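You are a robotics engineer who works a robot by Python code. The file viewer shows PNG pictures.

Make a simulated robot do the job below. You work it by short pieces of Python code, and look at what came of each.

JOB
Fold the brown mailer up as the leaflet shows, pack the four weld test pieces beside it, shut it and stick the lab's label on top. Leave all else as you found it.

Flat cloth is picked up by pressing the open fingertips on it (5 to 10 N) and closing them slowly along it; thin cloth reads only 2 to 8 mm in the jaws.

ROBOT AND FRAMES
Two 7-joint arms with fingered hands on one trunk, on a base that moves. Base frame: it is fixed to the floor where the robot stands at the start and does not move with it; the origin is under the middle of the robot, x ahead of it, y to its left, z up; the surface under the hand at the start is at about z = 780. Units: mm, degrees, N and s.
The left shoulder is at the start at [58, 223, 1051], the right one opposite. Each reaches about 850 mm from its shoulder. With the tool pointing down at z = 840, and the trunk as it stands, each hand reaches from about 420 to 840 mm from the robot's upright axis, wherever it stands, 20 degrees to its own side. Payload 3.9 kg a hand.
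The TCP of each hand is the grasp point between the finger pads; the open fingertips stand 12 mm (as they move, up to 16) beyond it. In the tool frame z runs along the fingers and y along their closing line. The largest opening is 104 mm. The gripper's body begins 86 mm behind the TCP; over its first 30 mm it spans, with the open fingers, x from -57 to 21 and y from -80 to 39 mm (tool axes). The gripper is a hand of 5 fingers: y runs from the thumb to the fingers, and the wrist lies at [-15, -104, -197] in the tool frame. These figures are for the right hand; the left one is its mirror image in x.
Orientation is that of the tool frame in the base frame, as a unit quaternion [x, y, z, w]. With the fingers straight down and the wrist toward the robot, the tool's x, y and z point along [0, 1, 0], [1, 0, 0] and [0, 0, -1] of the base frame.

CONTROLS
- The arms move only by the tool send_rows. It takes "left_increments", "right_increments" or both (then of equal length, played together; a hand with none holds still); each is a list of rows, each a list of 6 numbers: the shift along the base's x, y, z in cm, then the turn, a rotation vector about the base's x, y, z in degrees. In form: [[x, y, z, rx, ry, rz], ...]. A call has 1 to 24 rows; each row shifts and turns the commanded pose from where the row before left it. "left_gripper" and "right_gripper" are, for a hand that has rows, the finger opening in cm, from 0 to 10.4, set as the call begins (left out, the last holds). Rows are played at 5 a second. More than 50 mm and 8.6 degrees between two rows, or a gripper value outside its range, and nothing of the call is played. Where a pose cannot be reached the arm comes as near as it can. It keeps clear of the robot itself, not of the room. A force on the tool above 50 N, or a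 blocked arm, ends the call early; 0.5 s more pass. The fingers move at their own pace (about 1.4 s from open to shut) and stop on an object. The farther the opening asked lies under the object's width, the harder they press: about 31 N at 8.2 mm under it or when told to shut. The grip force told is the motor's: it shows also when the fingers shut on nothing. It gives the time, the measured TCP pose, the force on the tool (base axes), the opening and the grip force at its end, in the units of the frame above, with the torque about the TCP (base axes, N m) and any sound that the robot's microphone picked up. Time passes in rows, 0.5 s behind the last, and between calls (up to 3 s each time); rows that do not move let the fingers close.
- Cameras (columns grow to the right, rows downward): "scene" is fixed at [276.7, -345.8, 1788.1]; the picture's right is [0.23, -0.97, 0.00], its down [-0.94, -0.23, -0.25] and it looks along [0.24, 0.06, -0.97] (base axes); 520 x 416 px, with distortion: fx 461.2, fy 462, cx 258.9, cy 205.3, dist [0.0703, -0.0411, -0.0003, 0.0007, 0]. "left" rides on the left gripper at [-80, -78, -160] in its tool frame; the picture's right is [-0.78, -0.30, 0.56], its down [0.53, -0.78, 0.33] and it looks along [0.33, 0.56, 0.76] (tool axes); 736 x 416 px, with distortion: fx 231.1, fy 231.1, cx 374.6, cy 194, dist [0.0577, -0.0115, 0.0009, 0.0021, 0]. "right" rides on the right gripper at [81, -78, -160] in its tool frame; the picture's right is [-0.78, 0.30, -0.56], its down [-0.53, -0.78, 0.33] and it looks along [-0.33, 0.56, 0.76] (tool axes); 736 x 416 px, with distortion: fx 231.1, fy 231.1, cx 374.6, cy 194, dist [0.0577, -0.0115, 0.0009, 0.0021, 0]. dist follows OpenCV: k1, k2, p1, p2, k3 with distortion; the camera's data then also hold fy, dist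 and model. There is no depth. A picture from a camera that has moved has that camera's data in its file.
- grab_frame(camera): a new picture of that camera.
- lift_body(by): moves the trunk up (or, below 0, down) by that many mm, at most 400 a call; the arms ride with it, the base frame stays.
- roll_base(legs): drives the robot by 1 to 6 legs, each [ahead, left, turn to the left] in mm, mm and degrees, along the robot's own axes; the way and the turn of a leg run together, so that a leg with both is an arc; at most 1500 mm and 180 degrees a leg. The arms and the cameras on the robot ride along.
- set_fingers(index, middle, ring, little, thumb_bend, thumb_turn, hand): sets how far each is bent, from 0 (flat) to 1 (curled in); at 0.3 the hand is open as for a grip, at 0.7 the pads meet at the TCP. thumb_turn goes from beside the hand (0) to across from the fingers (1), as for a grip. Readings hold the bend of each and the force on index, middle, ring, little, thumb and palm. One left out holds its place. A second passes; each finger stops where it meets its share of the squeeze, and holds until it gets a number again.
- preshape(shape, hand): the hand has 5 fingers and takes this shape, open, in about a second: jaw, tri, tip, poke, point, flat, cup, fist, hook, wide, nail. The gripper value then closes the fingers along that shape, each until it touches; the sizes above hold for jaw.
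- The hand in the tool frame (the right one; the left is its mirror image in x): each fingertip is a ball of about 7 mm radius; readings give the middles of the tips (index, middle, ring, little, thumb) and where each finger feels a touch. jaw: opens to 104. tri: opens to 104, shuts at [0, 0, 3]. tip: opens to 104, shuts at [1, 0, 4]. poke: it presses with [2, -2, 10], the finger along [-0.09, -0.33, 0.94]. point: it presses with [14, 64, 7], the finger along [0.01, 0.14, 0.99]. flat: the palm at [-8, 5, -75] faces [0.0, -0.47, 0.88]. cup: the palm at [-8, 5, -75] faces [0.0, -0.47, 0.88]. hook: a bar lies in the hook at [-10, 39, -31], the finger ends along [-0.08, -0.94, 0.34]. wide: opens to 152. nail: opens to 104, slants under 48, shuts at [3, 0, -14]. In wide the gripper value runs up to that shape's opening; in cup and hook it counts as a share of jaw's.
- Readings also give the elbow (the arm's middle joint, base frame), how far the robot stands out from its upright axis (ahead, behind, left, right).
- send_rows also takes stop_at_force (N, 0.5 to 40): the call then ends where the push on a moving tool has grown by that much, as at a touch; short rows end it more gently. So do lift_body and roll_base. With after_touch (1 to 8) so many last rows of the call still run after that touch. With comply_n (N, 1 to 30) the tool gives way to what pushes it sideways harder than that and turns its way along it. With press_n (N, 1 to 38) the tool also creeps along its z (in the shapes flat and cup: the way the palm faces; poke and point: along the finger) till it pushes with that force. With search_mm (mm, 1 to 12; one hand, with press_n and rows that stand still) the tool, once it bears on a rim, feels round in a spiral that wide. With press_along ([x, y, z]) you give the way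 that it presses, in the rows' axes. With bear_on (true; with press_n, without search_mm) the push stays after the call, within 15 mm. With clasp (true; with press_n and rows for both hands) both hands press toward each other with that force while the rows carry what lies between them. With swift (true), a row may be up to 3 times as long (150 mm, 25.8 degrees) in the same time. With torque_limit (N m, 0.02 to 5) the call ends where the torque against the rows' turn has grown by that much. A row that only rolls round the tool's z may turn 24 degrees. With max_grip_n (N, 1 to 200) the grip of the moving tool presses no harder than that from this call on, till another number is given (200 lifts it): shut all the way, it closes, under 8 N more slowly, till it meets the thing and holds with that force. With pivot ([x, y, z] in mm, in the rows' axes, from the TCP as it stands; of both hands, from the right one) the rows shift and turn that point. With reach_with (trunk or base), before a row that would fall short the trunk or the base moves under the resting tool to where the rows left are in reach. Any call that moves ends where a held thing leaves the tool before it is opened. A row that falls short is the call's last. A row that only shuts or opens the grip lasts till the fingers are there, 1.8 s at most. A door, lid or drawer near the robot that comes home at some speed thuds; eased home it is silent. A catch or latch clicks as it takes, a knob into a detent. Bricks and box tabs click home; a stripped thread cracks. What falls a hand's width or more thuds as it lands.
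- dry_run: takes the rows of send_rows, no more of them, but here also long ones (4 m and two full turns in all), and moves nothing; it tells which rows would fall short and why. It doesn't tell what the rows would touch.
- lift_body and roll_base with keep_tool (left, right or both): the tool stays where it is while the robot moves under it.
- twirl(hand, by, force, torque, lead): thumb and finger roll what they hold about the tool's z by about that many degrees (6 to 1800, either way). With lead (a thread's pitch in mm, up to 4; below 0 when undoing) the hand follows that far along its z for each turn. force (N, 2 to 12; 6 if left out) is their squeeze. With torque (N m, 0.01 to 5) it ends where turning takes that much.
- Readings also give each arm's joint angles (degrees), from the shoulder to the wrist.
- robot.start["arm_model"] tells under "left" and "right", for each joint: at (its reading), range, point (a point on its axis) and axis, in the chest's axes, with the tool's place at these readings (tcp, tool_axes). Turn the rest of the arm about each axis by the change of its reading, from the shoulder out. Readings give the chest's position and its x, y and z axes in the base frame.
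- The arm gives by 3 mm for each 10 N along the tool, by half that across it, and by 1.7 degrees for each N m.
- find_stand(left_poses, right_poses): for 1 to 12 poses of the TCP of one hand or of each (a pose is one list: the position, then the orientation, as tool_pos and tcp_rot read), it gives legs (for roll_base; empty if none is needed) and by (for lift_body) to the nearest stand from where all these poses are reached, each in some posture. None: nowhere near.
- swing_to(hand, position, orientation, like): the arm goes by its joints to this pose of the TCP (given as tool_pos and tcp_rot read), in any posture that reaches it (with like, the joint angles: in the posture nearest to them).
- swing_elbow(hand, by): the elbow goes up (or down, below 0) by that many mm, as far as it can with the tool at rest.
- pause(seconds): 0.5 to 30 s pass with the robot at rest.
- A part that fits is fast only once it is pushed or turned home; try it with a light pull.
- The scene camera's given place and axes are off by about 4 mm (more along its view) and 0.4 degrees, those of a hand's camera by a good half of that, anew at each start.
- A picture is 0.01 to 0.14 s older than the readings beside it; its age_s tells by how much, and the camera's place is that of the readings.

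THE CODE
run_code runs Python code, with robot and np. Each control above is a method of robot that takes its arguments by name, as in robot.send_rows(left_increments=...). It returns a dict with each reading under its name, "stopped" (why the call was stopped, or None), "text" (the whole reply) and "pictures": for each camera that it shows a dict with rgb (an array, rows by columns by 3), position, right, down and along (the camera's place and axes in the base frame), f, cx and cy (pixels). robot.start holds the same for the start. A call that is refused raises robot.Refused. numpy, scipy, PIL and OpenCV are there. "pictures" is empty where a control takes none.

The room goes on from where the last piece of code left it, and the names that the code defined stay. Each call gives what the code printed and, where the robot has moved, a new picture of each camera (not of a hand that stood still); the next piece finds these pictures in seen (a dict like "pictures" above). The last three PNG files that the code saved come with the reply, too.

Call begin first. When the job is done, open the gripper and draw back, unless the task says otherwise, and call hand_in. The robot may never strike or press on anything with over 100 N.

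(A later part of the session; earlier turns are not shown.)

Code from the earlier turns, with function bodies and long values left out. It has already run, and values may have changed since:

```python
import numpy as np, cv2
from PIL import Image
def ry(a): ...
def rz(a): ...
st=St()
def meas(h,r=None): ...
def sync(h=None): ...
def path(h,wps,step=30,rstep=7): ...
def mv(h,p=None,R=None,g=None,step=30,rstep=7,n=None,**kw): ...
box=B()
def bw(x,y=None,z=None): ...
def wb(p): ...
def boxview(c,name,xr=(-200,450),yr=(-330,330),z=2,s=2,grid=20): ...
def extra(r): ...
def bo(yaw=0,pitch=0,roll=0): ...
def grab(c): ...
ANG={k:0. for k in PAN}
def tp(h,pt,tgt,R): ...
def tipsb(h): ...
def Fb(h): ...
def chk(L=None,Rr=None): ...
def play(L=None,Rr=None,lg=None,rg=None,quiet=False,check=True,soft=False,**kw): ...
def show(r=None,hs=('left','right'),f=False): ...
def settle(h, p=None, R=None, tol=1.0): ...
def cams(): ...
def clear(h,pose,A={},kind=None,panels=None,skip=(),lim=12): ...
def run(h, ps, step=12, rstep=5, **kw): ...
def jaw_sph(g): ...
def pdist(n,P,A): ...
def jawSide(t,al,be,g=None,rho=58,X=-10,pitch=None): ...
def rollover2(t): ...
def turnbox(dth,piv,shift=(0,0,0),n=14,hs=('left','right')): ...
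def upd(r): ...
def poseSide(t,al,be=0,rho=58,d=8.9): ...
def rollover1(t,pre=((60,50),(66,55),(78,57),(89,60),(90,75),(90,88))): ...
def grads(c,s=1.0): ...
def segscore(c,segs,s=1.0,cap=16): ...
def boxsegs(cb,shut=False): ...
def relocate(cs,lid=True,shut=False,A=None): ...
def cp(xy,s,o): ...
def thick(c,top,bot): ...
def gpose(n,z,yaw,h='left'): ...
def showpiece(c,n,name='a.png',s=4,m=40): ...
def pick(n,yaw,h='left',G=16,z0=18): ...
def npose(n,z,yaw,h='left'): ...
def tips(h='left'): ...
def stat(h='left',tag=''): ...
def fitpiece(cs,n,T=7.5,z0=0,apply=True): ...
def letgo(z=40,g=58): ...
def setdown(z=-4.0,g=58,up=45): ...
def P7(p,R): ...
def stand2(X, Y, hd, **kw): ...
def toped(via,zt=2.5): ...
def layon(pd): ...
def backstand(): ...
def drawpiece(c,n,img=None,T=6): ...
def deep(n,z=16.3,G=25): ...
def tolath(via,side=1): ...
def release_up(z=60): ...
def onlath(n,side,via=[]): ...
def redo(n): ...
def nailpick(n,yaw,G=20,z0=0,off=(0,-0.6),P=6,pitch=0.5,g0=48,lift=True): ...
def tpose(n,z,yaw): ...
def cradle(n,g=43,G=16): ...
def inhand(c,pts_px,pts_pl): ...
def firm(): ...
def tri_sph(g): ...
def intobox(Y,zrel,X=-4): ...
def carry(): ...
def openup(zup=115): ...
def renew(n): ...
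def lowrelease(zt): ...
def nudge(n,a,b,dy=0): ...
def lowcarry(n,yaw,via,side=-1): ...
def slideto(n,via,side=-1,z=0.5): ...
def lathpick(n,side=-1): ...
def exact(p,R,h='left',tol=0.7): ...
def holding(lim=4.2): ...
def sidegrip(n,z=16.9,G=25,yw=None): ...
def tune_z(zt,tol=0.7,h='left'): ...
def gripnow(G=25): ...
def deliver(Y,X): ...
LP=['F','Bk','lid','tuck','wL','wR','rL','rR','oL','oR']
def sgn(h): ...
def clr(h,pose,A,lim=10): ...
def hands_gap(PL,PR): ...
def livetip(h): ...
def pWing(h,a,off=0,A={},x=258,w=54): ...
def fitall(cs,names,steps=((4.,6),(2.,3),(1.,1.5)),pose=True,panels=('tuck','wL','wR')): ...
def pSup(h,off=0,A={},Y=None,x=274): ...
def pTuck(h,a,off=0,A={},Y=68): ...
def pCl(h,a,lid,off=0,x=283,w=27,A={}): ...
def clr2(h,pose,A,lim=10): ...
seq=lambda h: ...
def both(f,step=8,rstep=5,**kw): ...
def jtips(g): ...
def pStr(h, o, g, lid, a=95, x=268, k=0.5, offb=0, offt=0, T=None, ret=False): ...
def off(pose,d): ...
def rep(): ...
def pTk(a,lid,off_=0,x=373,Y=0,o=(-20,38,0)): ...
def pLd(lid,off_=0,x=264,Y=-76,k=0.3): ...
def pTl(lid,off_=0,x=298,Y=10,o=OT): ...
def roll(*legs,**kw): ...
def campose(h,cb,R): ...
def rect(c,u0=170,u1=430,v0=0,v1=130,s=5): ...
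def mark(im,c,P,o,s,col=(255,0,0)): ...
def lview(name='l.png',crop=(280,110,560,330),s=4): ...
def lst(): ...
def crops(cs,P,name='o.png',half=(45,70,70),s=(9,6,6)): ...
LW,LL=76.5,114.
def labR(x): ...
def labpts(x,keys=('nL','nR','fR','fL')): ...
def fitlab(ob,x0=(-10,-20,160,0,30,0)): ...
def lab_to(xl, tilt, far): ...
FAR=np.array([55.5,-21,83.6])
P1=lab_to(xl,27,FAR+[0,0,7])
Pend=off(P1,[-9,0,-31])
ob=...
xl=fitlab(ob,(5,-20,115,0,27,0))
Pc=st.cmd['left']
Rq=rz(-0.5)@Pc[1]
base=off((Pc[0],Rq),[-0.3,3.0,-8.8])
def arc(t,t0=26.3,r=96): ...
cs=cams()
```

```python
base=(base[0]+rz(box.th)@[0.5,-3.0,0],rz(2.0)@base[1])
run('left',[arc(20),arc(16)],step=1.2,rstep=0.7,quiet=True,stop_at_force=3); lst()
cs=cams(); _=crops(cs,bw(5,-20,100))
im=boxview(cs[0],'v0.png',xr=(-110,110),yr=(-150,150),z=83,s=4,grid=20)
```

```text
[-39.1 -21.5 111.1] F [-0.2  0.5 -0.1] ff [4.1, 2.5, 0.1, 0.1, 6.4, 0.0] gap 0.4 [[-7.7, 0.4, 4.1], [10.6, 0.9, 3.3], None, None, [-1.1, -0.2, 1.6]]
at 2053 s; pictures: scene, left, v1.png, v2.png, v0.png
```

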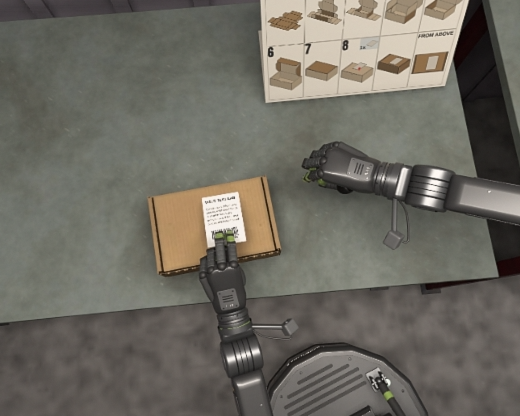

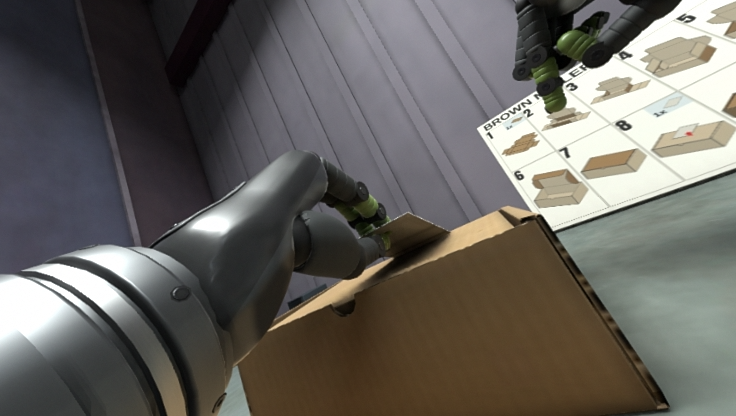

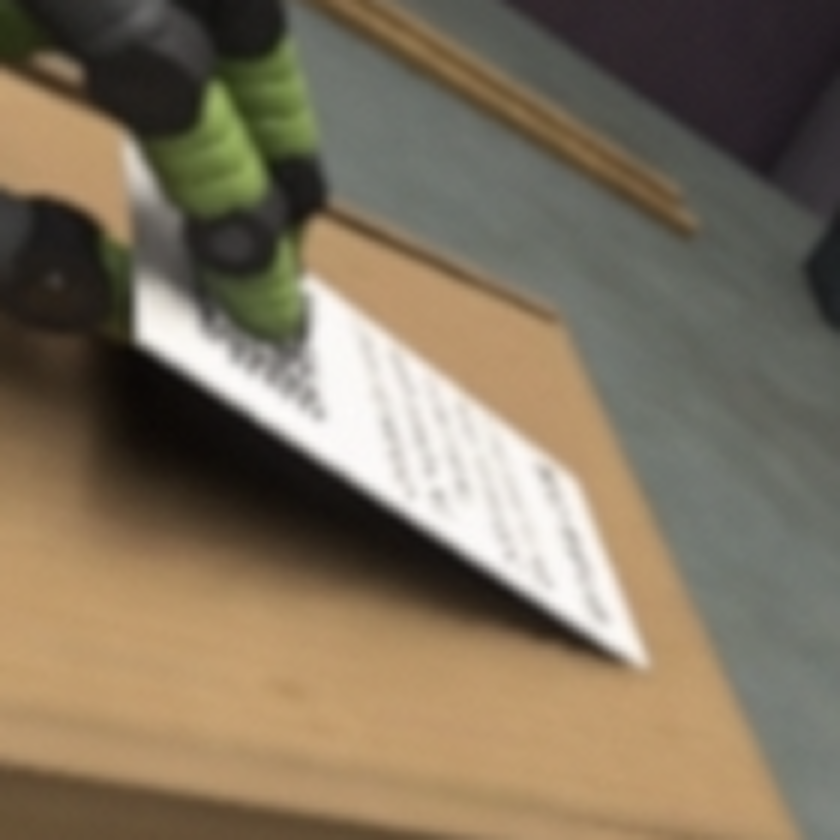

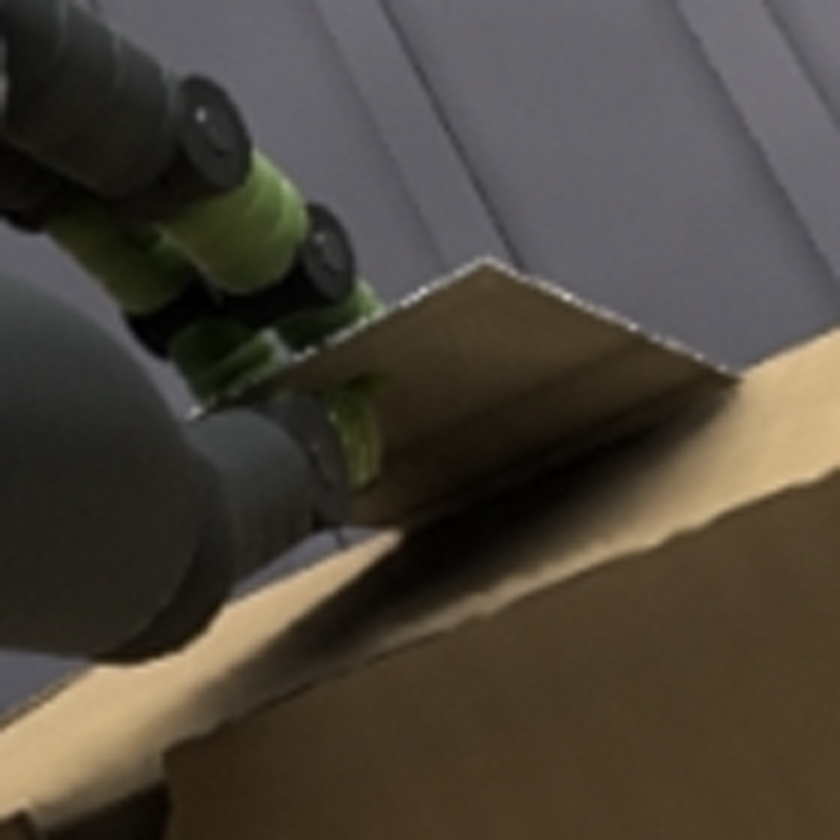

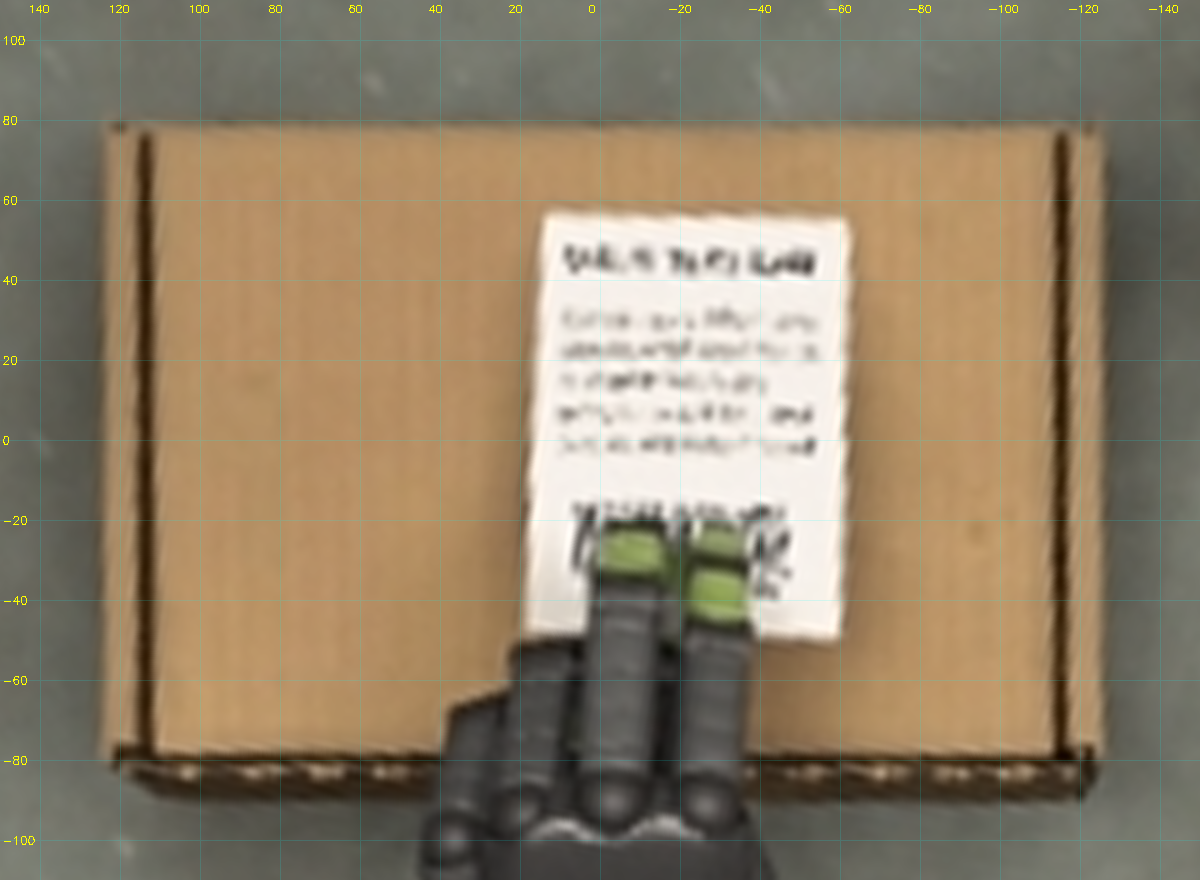

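```python
run('left',[arc(12.5)],step=1.2,rstep=0.7,quiet=True,stop_at_force=3); lst()
TP_=np.array(st.r['right_fingertips'][0],float); RP=bo(70,25)
def pPk(X,Y,z): return tp('right',TP_,[X,Y,z+7.2],RP)
print(hands_gap(meas('left'),pPk(42,-24,87)),hands_gap(meas('left'),pPk(42,-24,120)))
sync('right'); run('right',[pPk(44,-100,135),pPk(43,-24,112),pPk(43,-24,98)],step=12,rstep=5,quiet=True); settle('right')
show(); print(tipsb('right')[0])
cs=cams(); _=crops(cs,bw(5,-20,100),half=(45,100,100),s=(9,4,4))
```

```text
[-41.8 -21.9 106.7] F [0.4 0.6 0.1] ff [4.1, 2.6, 0.0, 0.1, 6.5, 0.0] gap 0.4 [[-8.5, 0.0, 3.8], [10.5, 1.0, 3.9], None, None, [-0.6, 0.4, 0.8]]
46 42
left B [-41.7 -21.9 105.1] Fb [-0.8  0.   0.8] gap 0.2 ff [3.8, 2.5, 0.1, 0.0, 5.9, 0.0] J [8, -2, -13, 90, -2, 9, 5]
   touchB [[-37.5, -29.7, 103.9], [-38.1, -11.7, 102.9], None, None, [-40.8, -21.9, 105.1]]
right B [ 44.2 -27.1 107.6] Fb [-0.   0.4 -0.7] gap 0.0 ff [0.1, 0.0, 0.0, 0.1, 0.0, 0.1] J [95, 9, -132, 54, 36, 16, 75]
[ 42.6 -23.5 105.3]
at 2060 s; pictures: scene, right, left, v0.png, v1.png, v2.png
```

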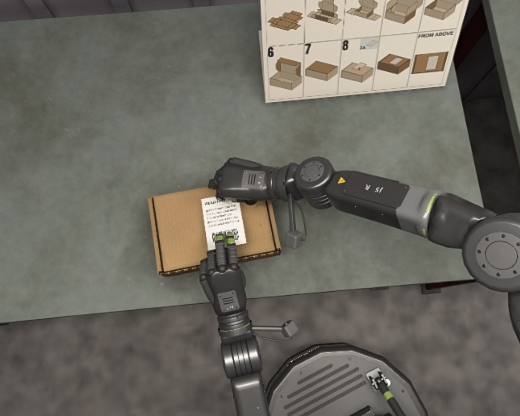

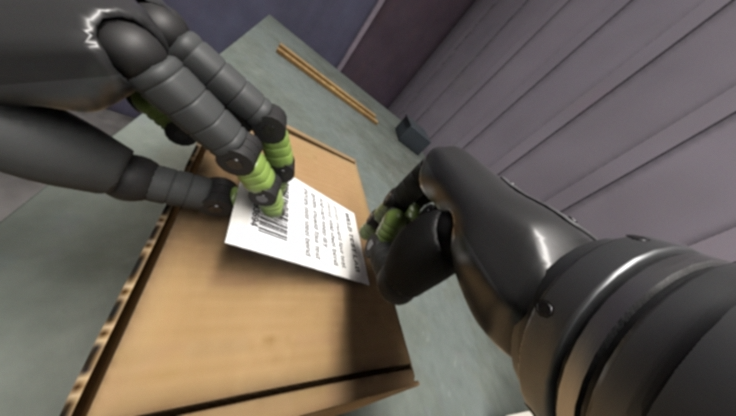

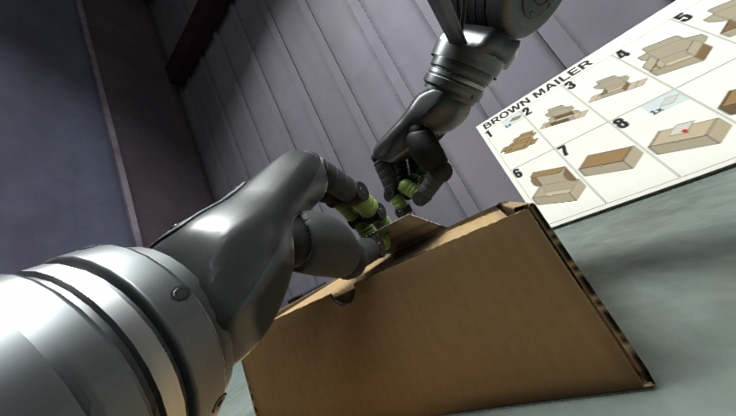

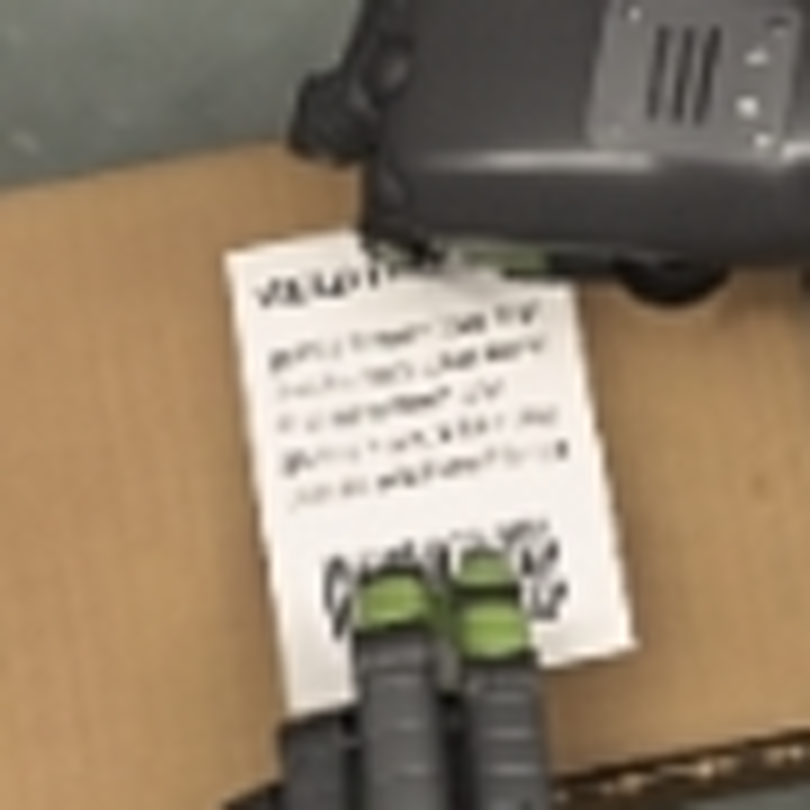

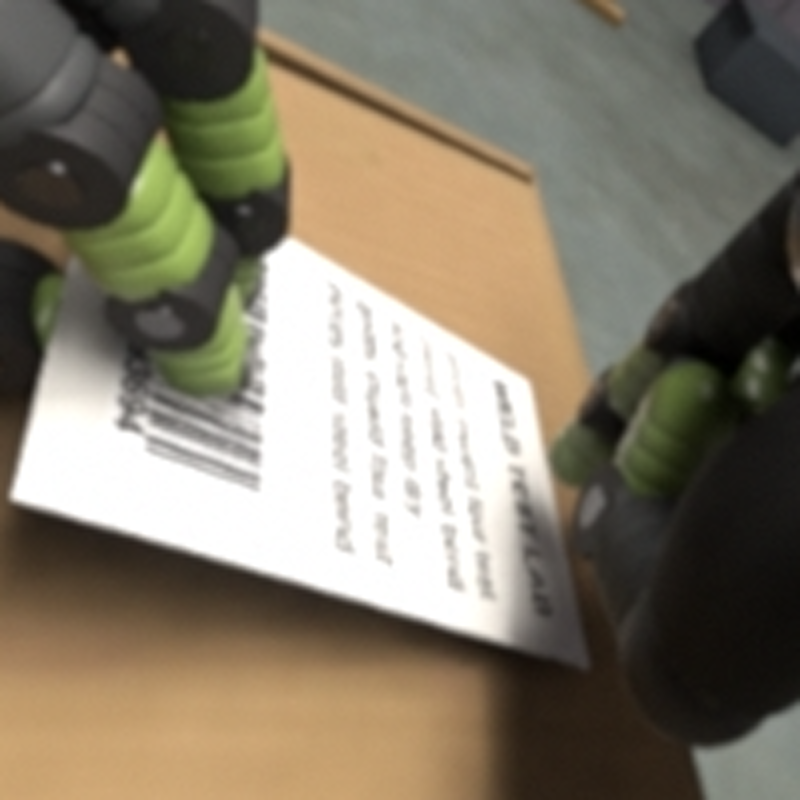

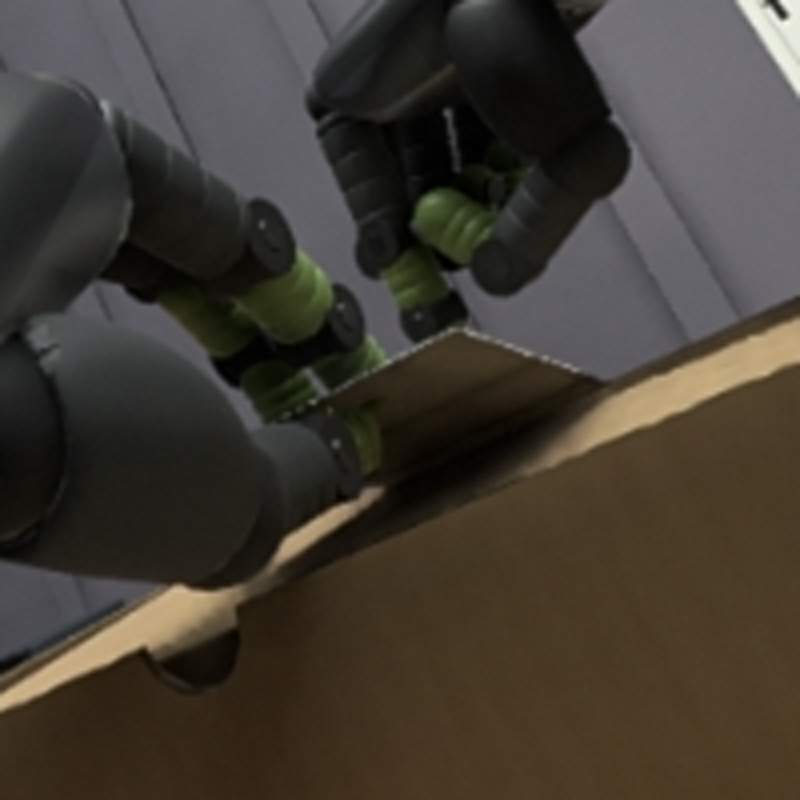

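```python
def rst(): print('R tip',tipsb('right')[0],'F',Fb('right'),'ff',st.r['right_finger forces'][0])
for z in (91,88,86,84.5,83):
    run('right',[pPk(43,-24,z)],step=1.5,quiet=True); rst()
    if st.r['right_finger forces'][0]>0.8: break
r=mv('right',n=6,press_n=3,bear_on=True,soft=True,check=False,press_along=[0,0,-1]); rst(); lst()
cs=cams(); _=crops(cs,bw(5,-20,100),half=(45,100,100),s=(9,4,4))
```

```text
R tip [ 41.  -24.8  98.4] F [ 1.  -0.1 -0.1] ff 0.0
R tip [ 43.3 -25.1  95.1] F [-0.4 -1.4 -0.1] ff 0.0
R tip [ 41.  -25.   93.9] F [-0.1  0.6  0. ] ff 0.0
R tip [ 41.3 -25.4  93.2] F [-0.   0.2  0.6] ff 0.8
R tip [ 41.6 -26.6  92.6] F [0.1 0.4 4. ] ff 3.7
right B [ 43.1 -29.1  95. ] Fb [-0.9  0.1  2.9] gap 0.0 ff [2.5, 0.0, 0.0, 0.1, 0.0, 0.1] J [93, 9, -129, 53, 31, 16, 76]
   touchB [[40.3, -23.9, 86.7], None, None, None, None]
R tip [ 41.7 -25.9  93.5] F [-0.9  0.1  2.9] ff 2.5
[-41.7 -21.9 105.1] F [-0.2  0.6 -0.5] ff [3.1, 3.3, 0.0, 0.1, 6.5, 0.0] gap 0.1 [[-7.6, -0.1, 5.2], [8.5, 1.7, 4.1], None, None, [-0.9, -0.1, 2.4]]
at 2066 s; pictures: scene, right, v0.png, v1.png, v2.png
```

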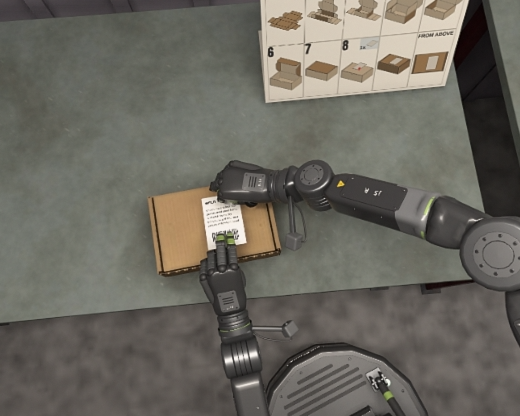

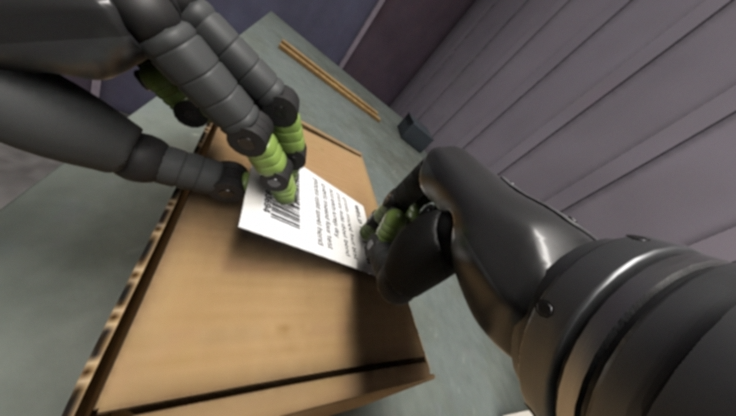

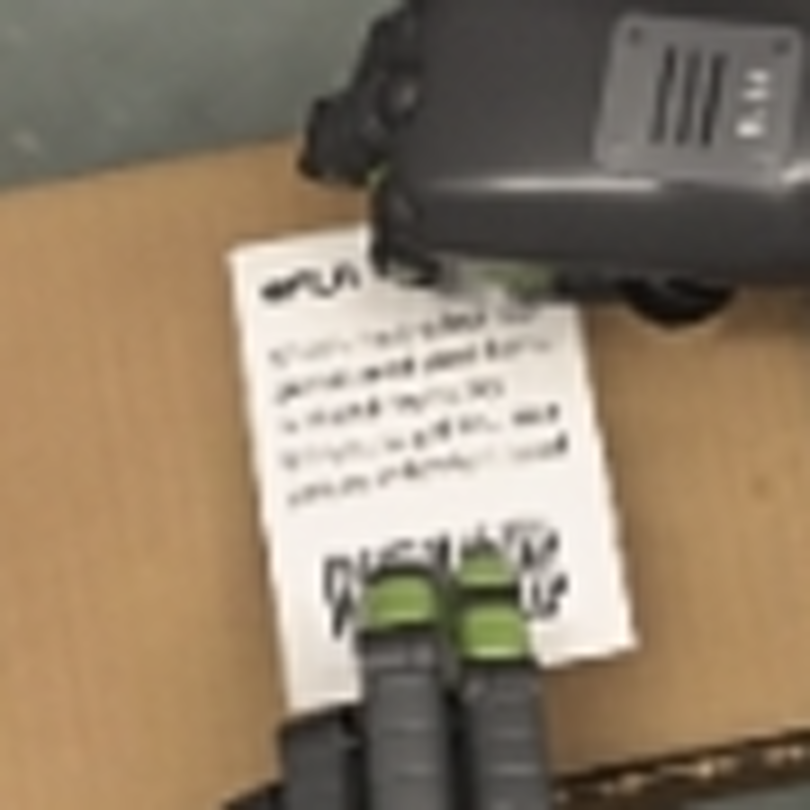

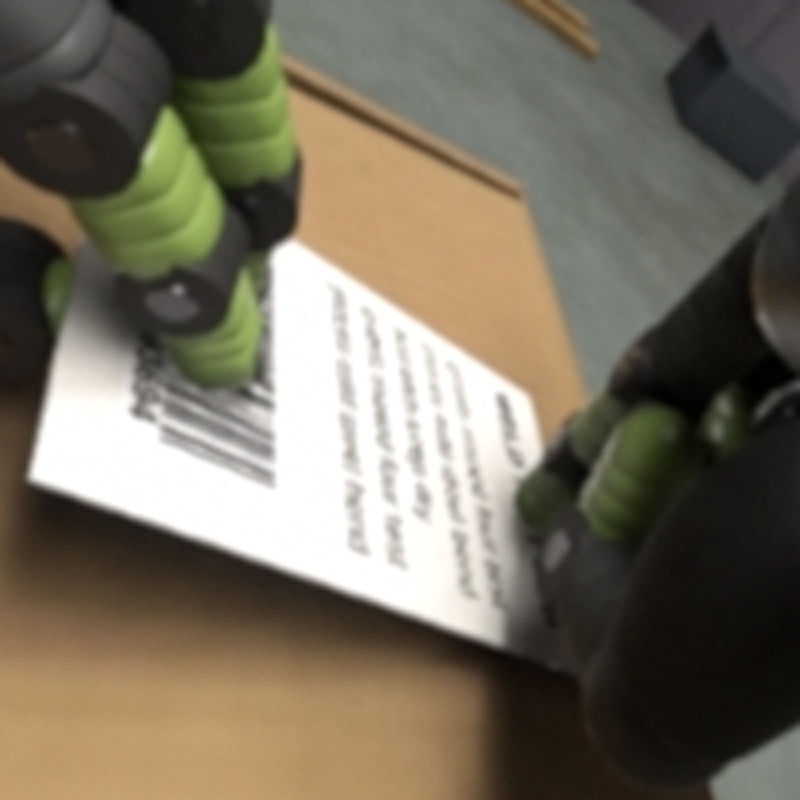

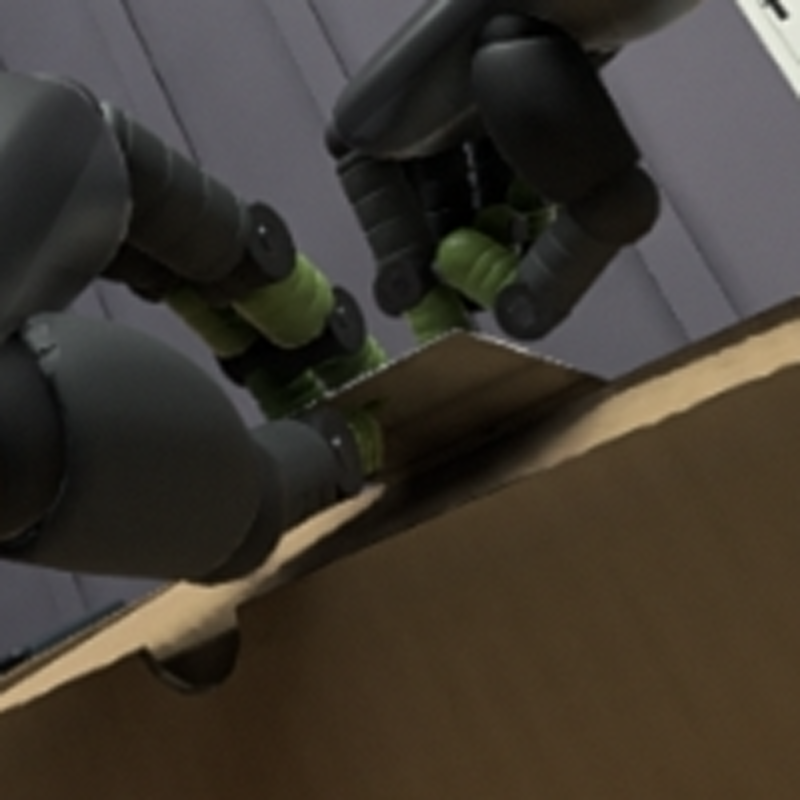

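```python
r=upd(robot.set_fingers(hand='left',index=0.55,middle=0.55)); extra(r); lst(); rst(); print(tipsb('left')[[0,1,4]])
sync('left'); Pc=st.cmd['left']
for dx in (8,16,24,34):
    run('left',[off(Pc,[-dx,0,0.5])],step=2,quiet=True); lst(); rst()
run('left',[off(Pc,[-60,10,35])],step=6,quiet=True); rst()
cs=cams(); _=crops(cs,bw(5,-20,90),half=(45,100,100),s=(9,4,4))
im=boxview(cs[0],'v0.png',xr=(-110,110),yr=(-150,150),z=83,s=4,grid=20)
```

```text
[-41.9 -22.3 105.4] F [ 0.  -0.4 -0.5] ff [0.1, 0.0, 0.0, 0.0, 0.5, 0.0] gap 14.5 [None, None, None, None, [-1.3, 1.0, 2.3]]
R tip [ 42.  -25.5  94. ] F [0.5 1.1 3.2] ff 3.5
[[-28.9 -32.3 123.8]
 [-30.2 -14.7 125. ]
 [-41.1 -22.3  98.9]]
[-49.1 -22.7 105. ] F [ 0.3 -0.8 -1. ] ff [0.2, 0.0, 0.1, 0.0, 0.4, 0.0] gap 16.9 [None, None, None, None, [-0.9, 0.6, 1.5]]
R tip [ 41.7 -28.   91.8] F [-0.1  0.9  3.9] ff 2.6
[-56.7 -23.1 107.3] F [ 0.2 -0.4  0. ] ff [0.1, 0.0, 0.0, 0.1, 0.4, 0.1] gap 16.9 [None, None, None, None, [-1.2, 0.5, 1.9]]
R tip [ 39.9 -28.1  92.9] F [0.8 0.8 2.9] ff 2.9
[-64.9 -21.8 105.6] F [ 0.9  0.  -1.2] ff [0.0, 0.0, 0.0, 0.0, 0.2, 0.1] gap 16.2 []
R tip [ 43.1 -25.3  91. ] F [-0.9 -0.1  3. ] ff 2.0
[-73.7 -20.7 105.1] F [ 0.2  0.5 -0.3] ff [0.1, 0.1, 0.0, 0.0, 0.0, 0.0] gap 18.4 []
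R tip [ 43.2 -26.2  88.9] F [-0.8 -0.2  2.1] ff 2.0
R tip [ 43.8 -24.4  90.8] F [ 0.  -1.2  4.1] ff 3.6
at 2075 s; pictures: scene, right, left, v1.png, v2.png, v0.png
```

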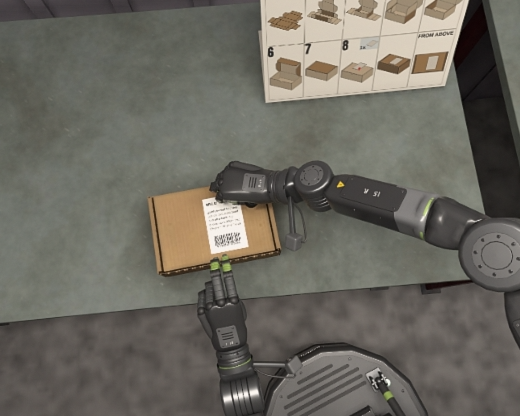

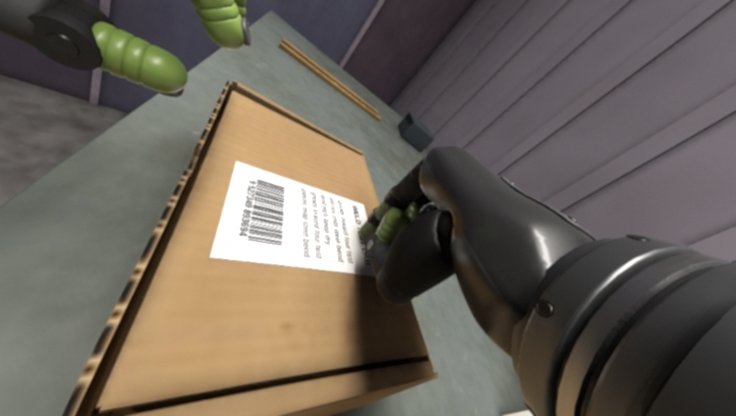

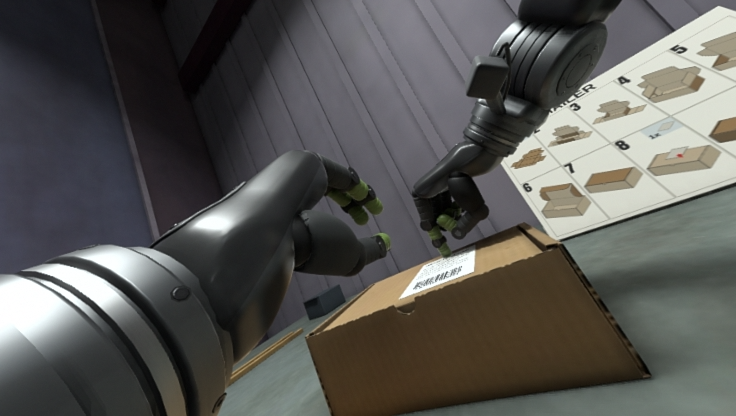

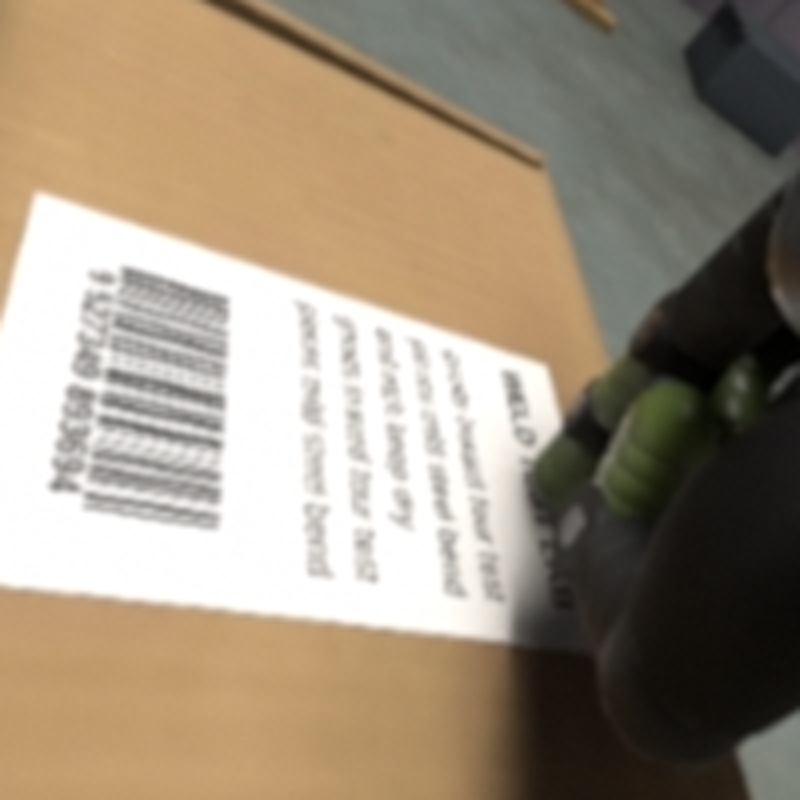

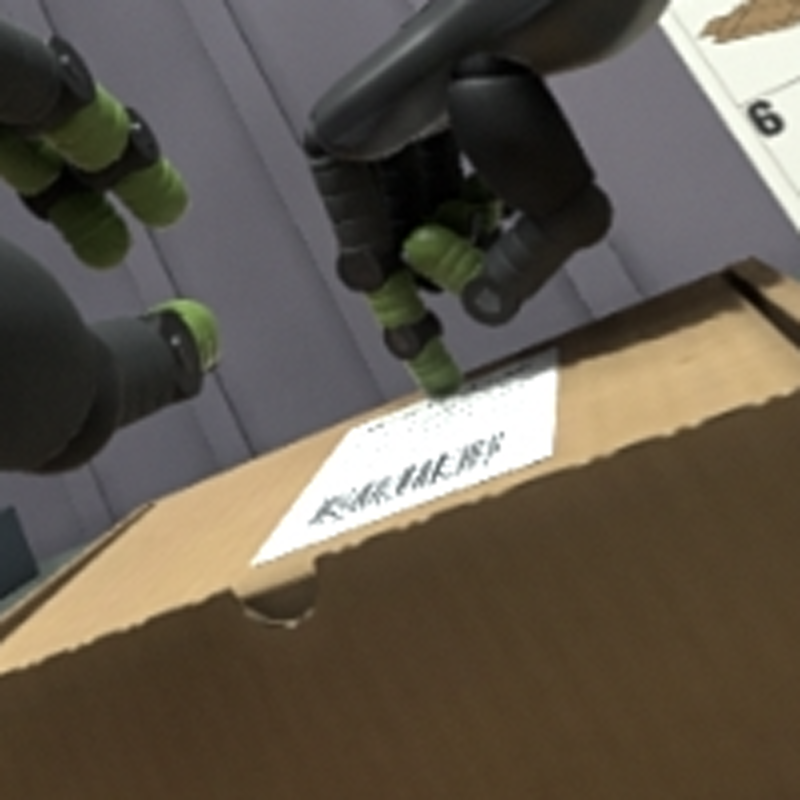

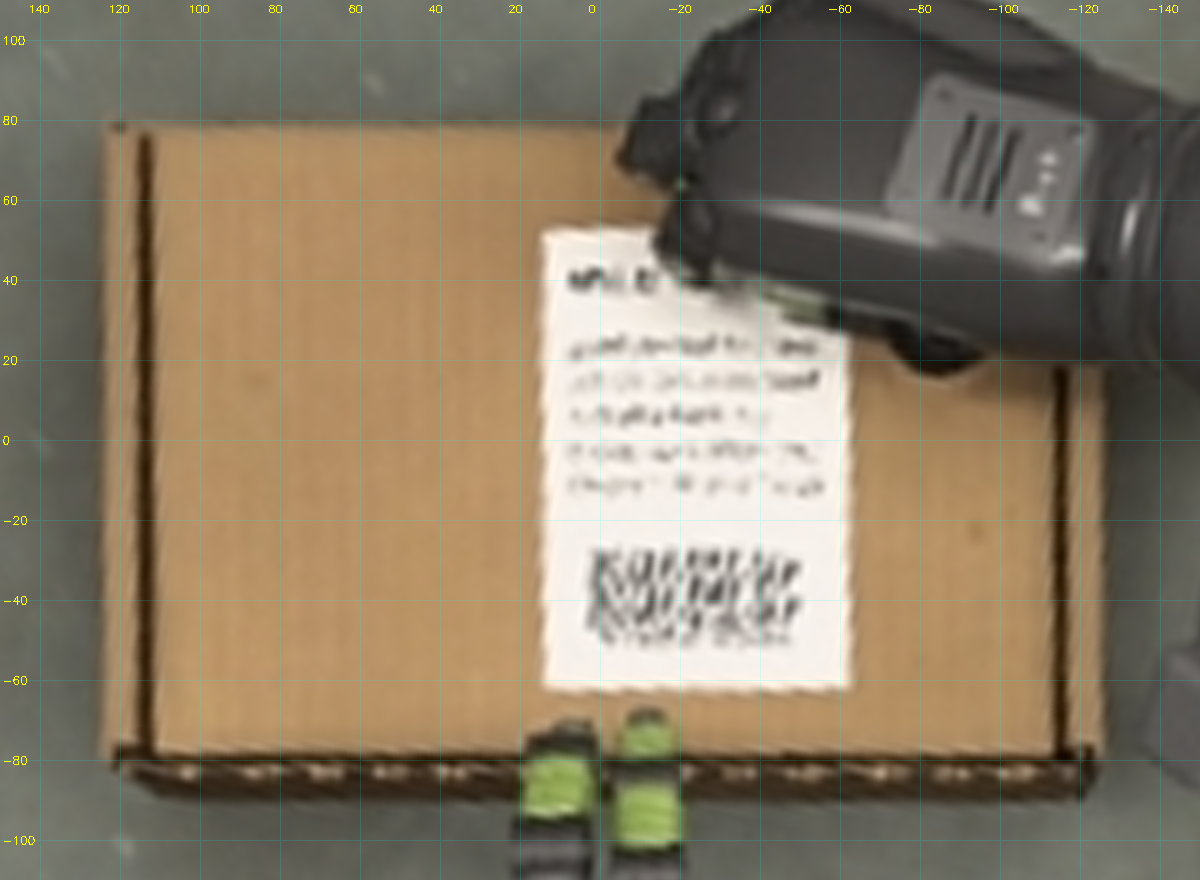

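```python
run('left',[(bw([-110,130,175]),bo(-10,45))],step=15,quiet=True)
def pressat(X,Y,N=6.5):
    sync('right'); t=tipsb('right')[0]
    zs=83.6+(X-55)*0.028
    run('right',[pPk(t[0],t[1],zs+14),pPk(X,Y,zs+14),pPk(X,Y,zs+4)],step=8,quiet=True)
    r=mv('right',n=10,press_n=N,soft=True,check=False,press_along=[0,0,-1],quiet=True); extra(r); rst()
r=mv('right',n=6,press_n=6.5,soft=True,check=False,press_along=[0,0,-1],quiet=True); rst()
for X,Y in ((-4,-24),(-48,-24),(-50,2),(-50,-50),(41,-50),(41,2)):
    pressat(X,Y)
sync('right'); t=tipsb('right')[0]
run('right',[pPk(t[0],t[1],100),pPk(60,-150,150)],step=10,quiet=True)
cs=cams(); _=crops(cs,bw(5,-20,90),half=(45,130,130),s=(9,3,3))
im=boxview(cs[0],'v0.png',xr=(-110,110),yr=(-150,150),z=83,s=4,grid=20)
```

```text
R tip [ 41.1 -24.4  89.2] F [0.1 1.7 6.2] ff 6.0
  off cmd right [ 2.6 -0.4 -3.8] 0.3
R tip [ -2.8 -25.4  88.3] F [-1.1  0.2  5.2] ff 6.5
  off cmd right [ 1.  -0.7 -4.7] 0.3
R tip [-47.1 -27.2  86. ] F [-0.8 -1.5  6.3] ff 6.7
R tip [-49.1   0.7  86.3] F [ 0.1 -1.3  7.3] ff 6.9
  off cmd right [ 0.7 -0.6 -4.6] 0.5
R tip [-49.7 -53.7  84.9] F [-1.4 -2.3  7.2] ff 6.9
  off cmd right [ 0.3  2.7 -3.7] 0.2
R tip [ 42.7 -48.4  88.8] F [-1.2 -1.2  6.6] ff 6.5
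R tip [41.8  1.9 88.1] F [-0.6 -0.6  7.1] ff 7.1
  off cmd right [ 0.2 -1.3 -4.5] 0.5
at 2114 s; pictures: scene, right, left, v1.png, v2.png, v0.png
```

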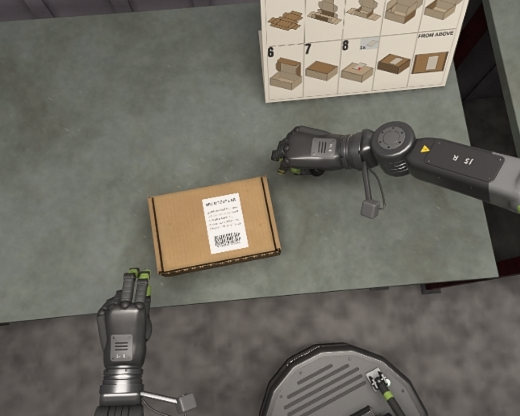

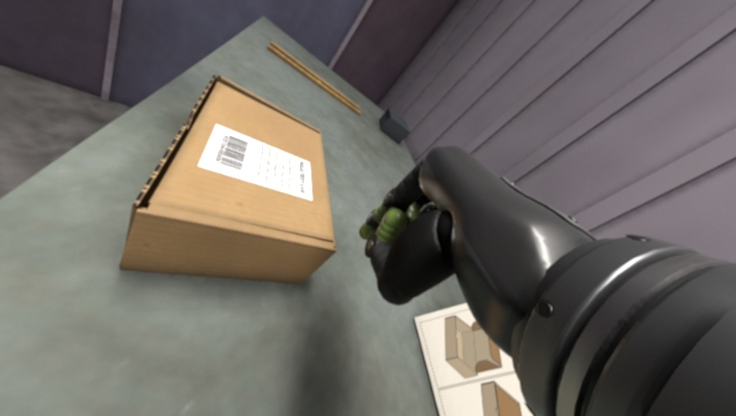

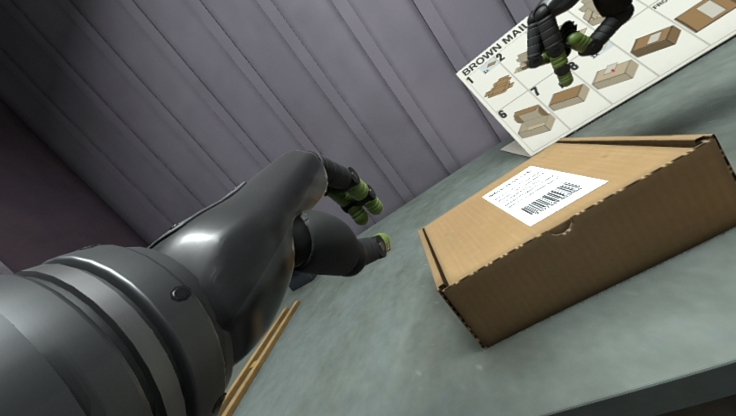

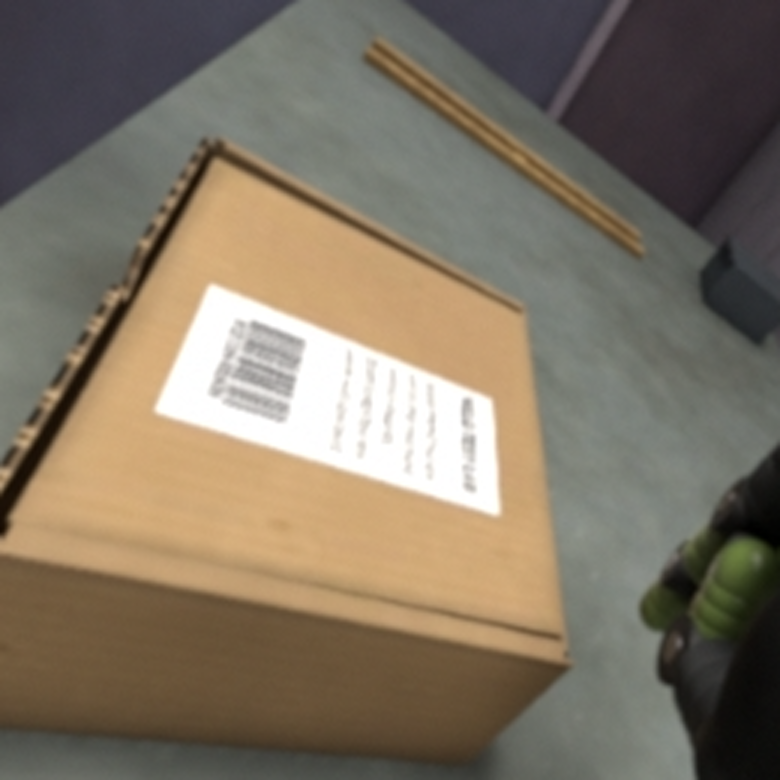

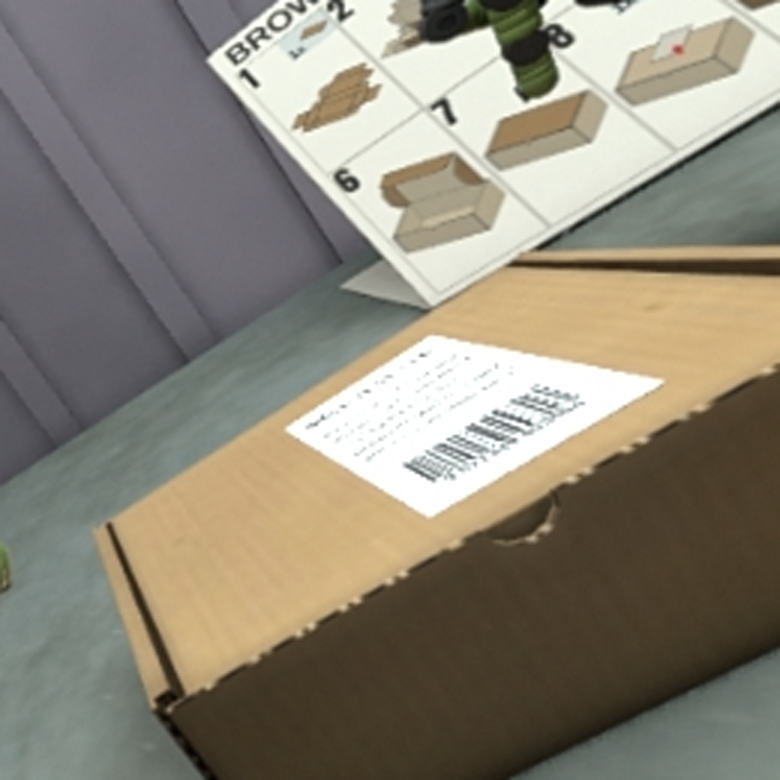

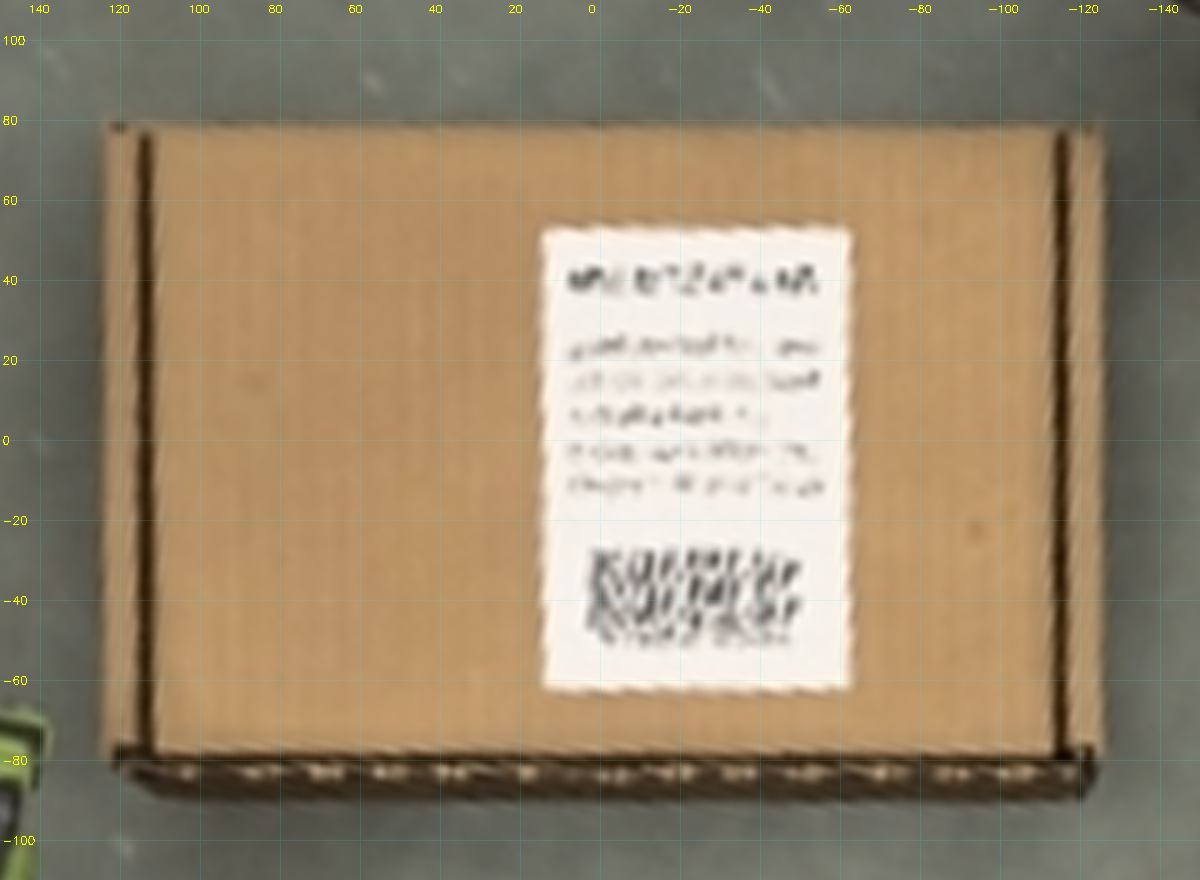

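```python
def labbox(n=3):
    cc=[grab('scene') for i in range(n)]; c=dict(cc[0]); c['rgb']=np.mean([k['rgb'] for k in cc],0).astype(np.uint8)
    im=boxview(c,None,xr=(-110,110),yr=(-150,150),z=83,s=4,grid=0)
    m=(im[:,:,2]>165).astype(np.uint8); m=cv2.morphologyEx(m,cv2.MORPH_CLOSE,np.ones((41,41),np.uint8))
    k=max(cv2.findContours(m,cv2.RETR_EXTERNAL,cv2.CHAIN_APPROX_NONE)[0],key=cv2.contourArea); (u,v),(w,h),a=cv2.minAreaRect(k)
    print('label centre',round(110-v/4,1),round(150-u/4,1),'size',round(w/4,1),round(h/4,1),'ang',round(a,1)); return im
i0=labbox()
sync('right'); run('right',[pPk(-10,-30,105),pPk(-10,-30,86)],step=10,quiet=True)
r=mv('right',n=10,press_n=3,soft=True,check=False,press_along=[0,0,-1],quiet=True); rst()
Pc=st.cmd['right']
r=play(Rr=path('right',[off(Pc,[12,12,0])],1.5,5),press_n=3,press_along=[0,0,-1],check=False,soft=True,quiet=True); rst()
sync('right'); t=tipsb('right')[0]
run('right',[pPk(t[0],t[1],100),pPk(60,-150,150)],step=10,quiet=True)
i1=labbox(); Image.fromarray(np.hstack([i0[:,400:1150],i1[:,400:1150]])).save('b.png')
```

```text
label centre -4.7 -24.0 size 116.1 77.4 ang 89.9
R tip [-10.2 -30.1  87.2] F [0.1 1.  2.9] ff 2.3
R tip [  4.1 -15.9  88.4] F [-0.7 -0.8  1.9] ff 2.0
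  off cmd right [-1.7 -1.8 -3.2] 0.1
label centre -4.6 -24.0 size 115.8 77.5 ang 90.0
at 2128 s; pictures: scene, b.png
```

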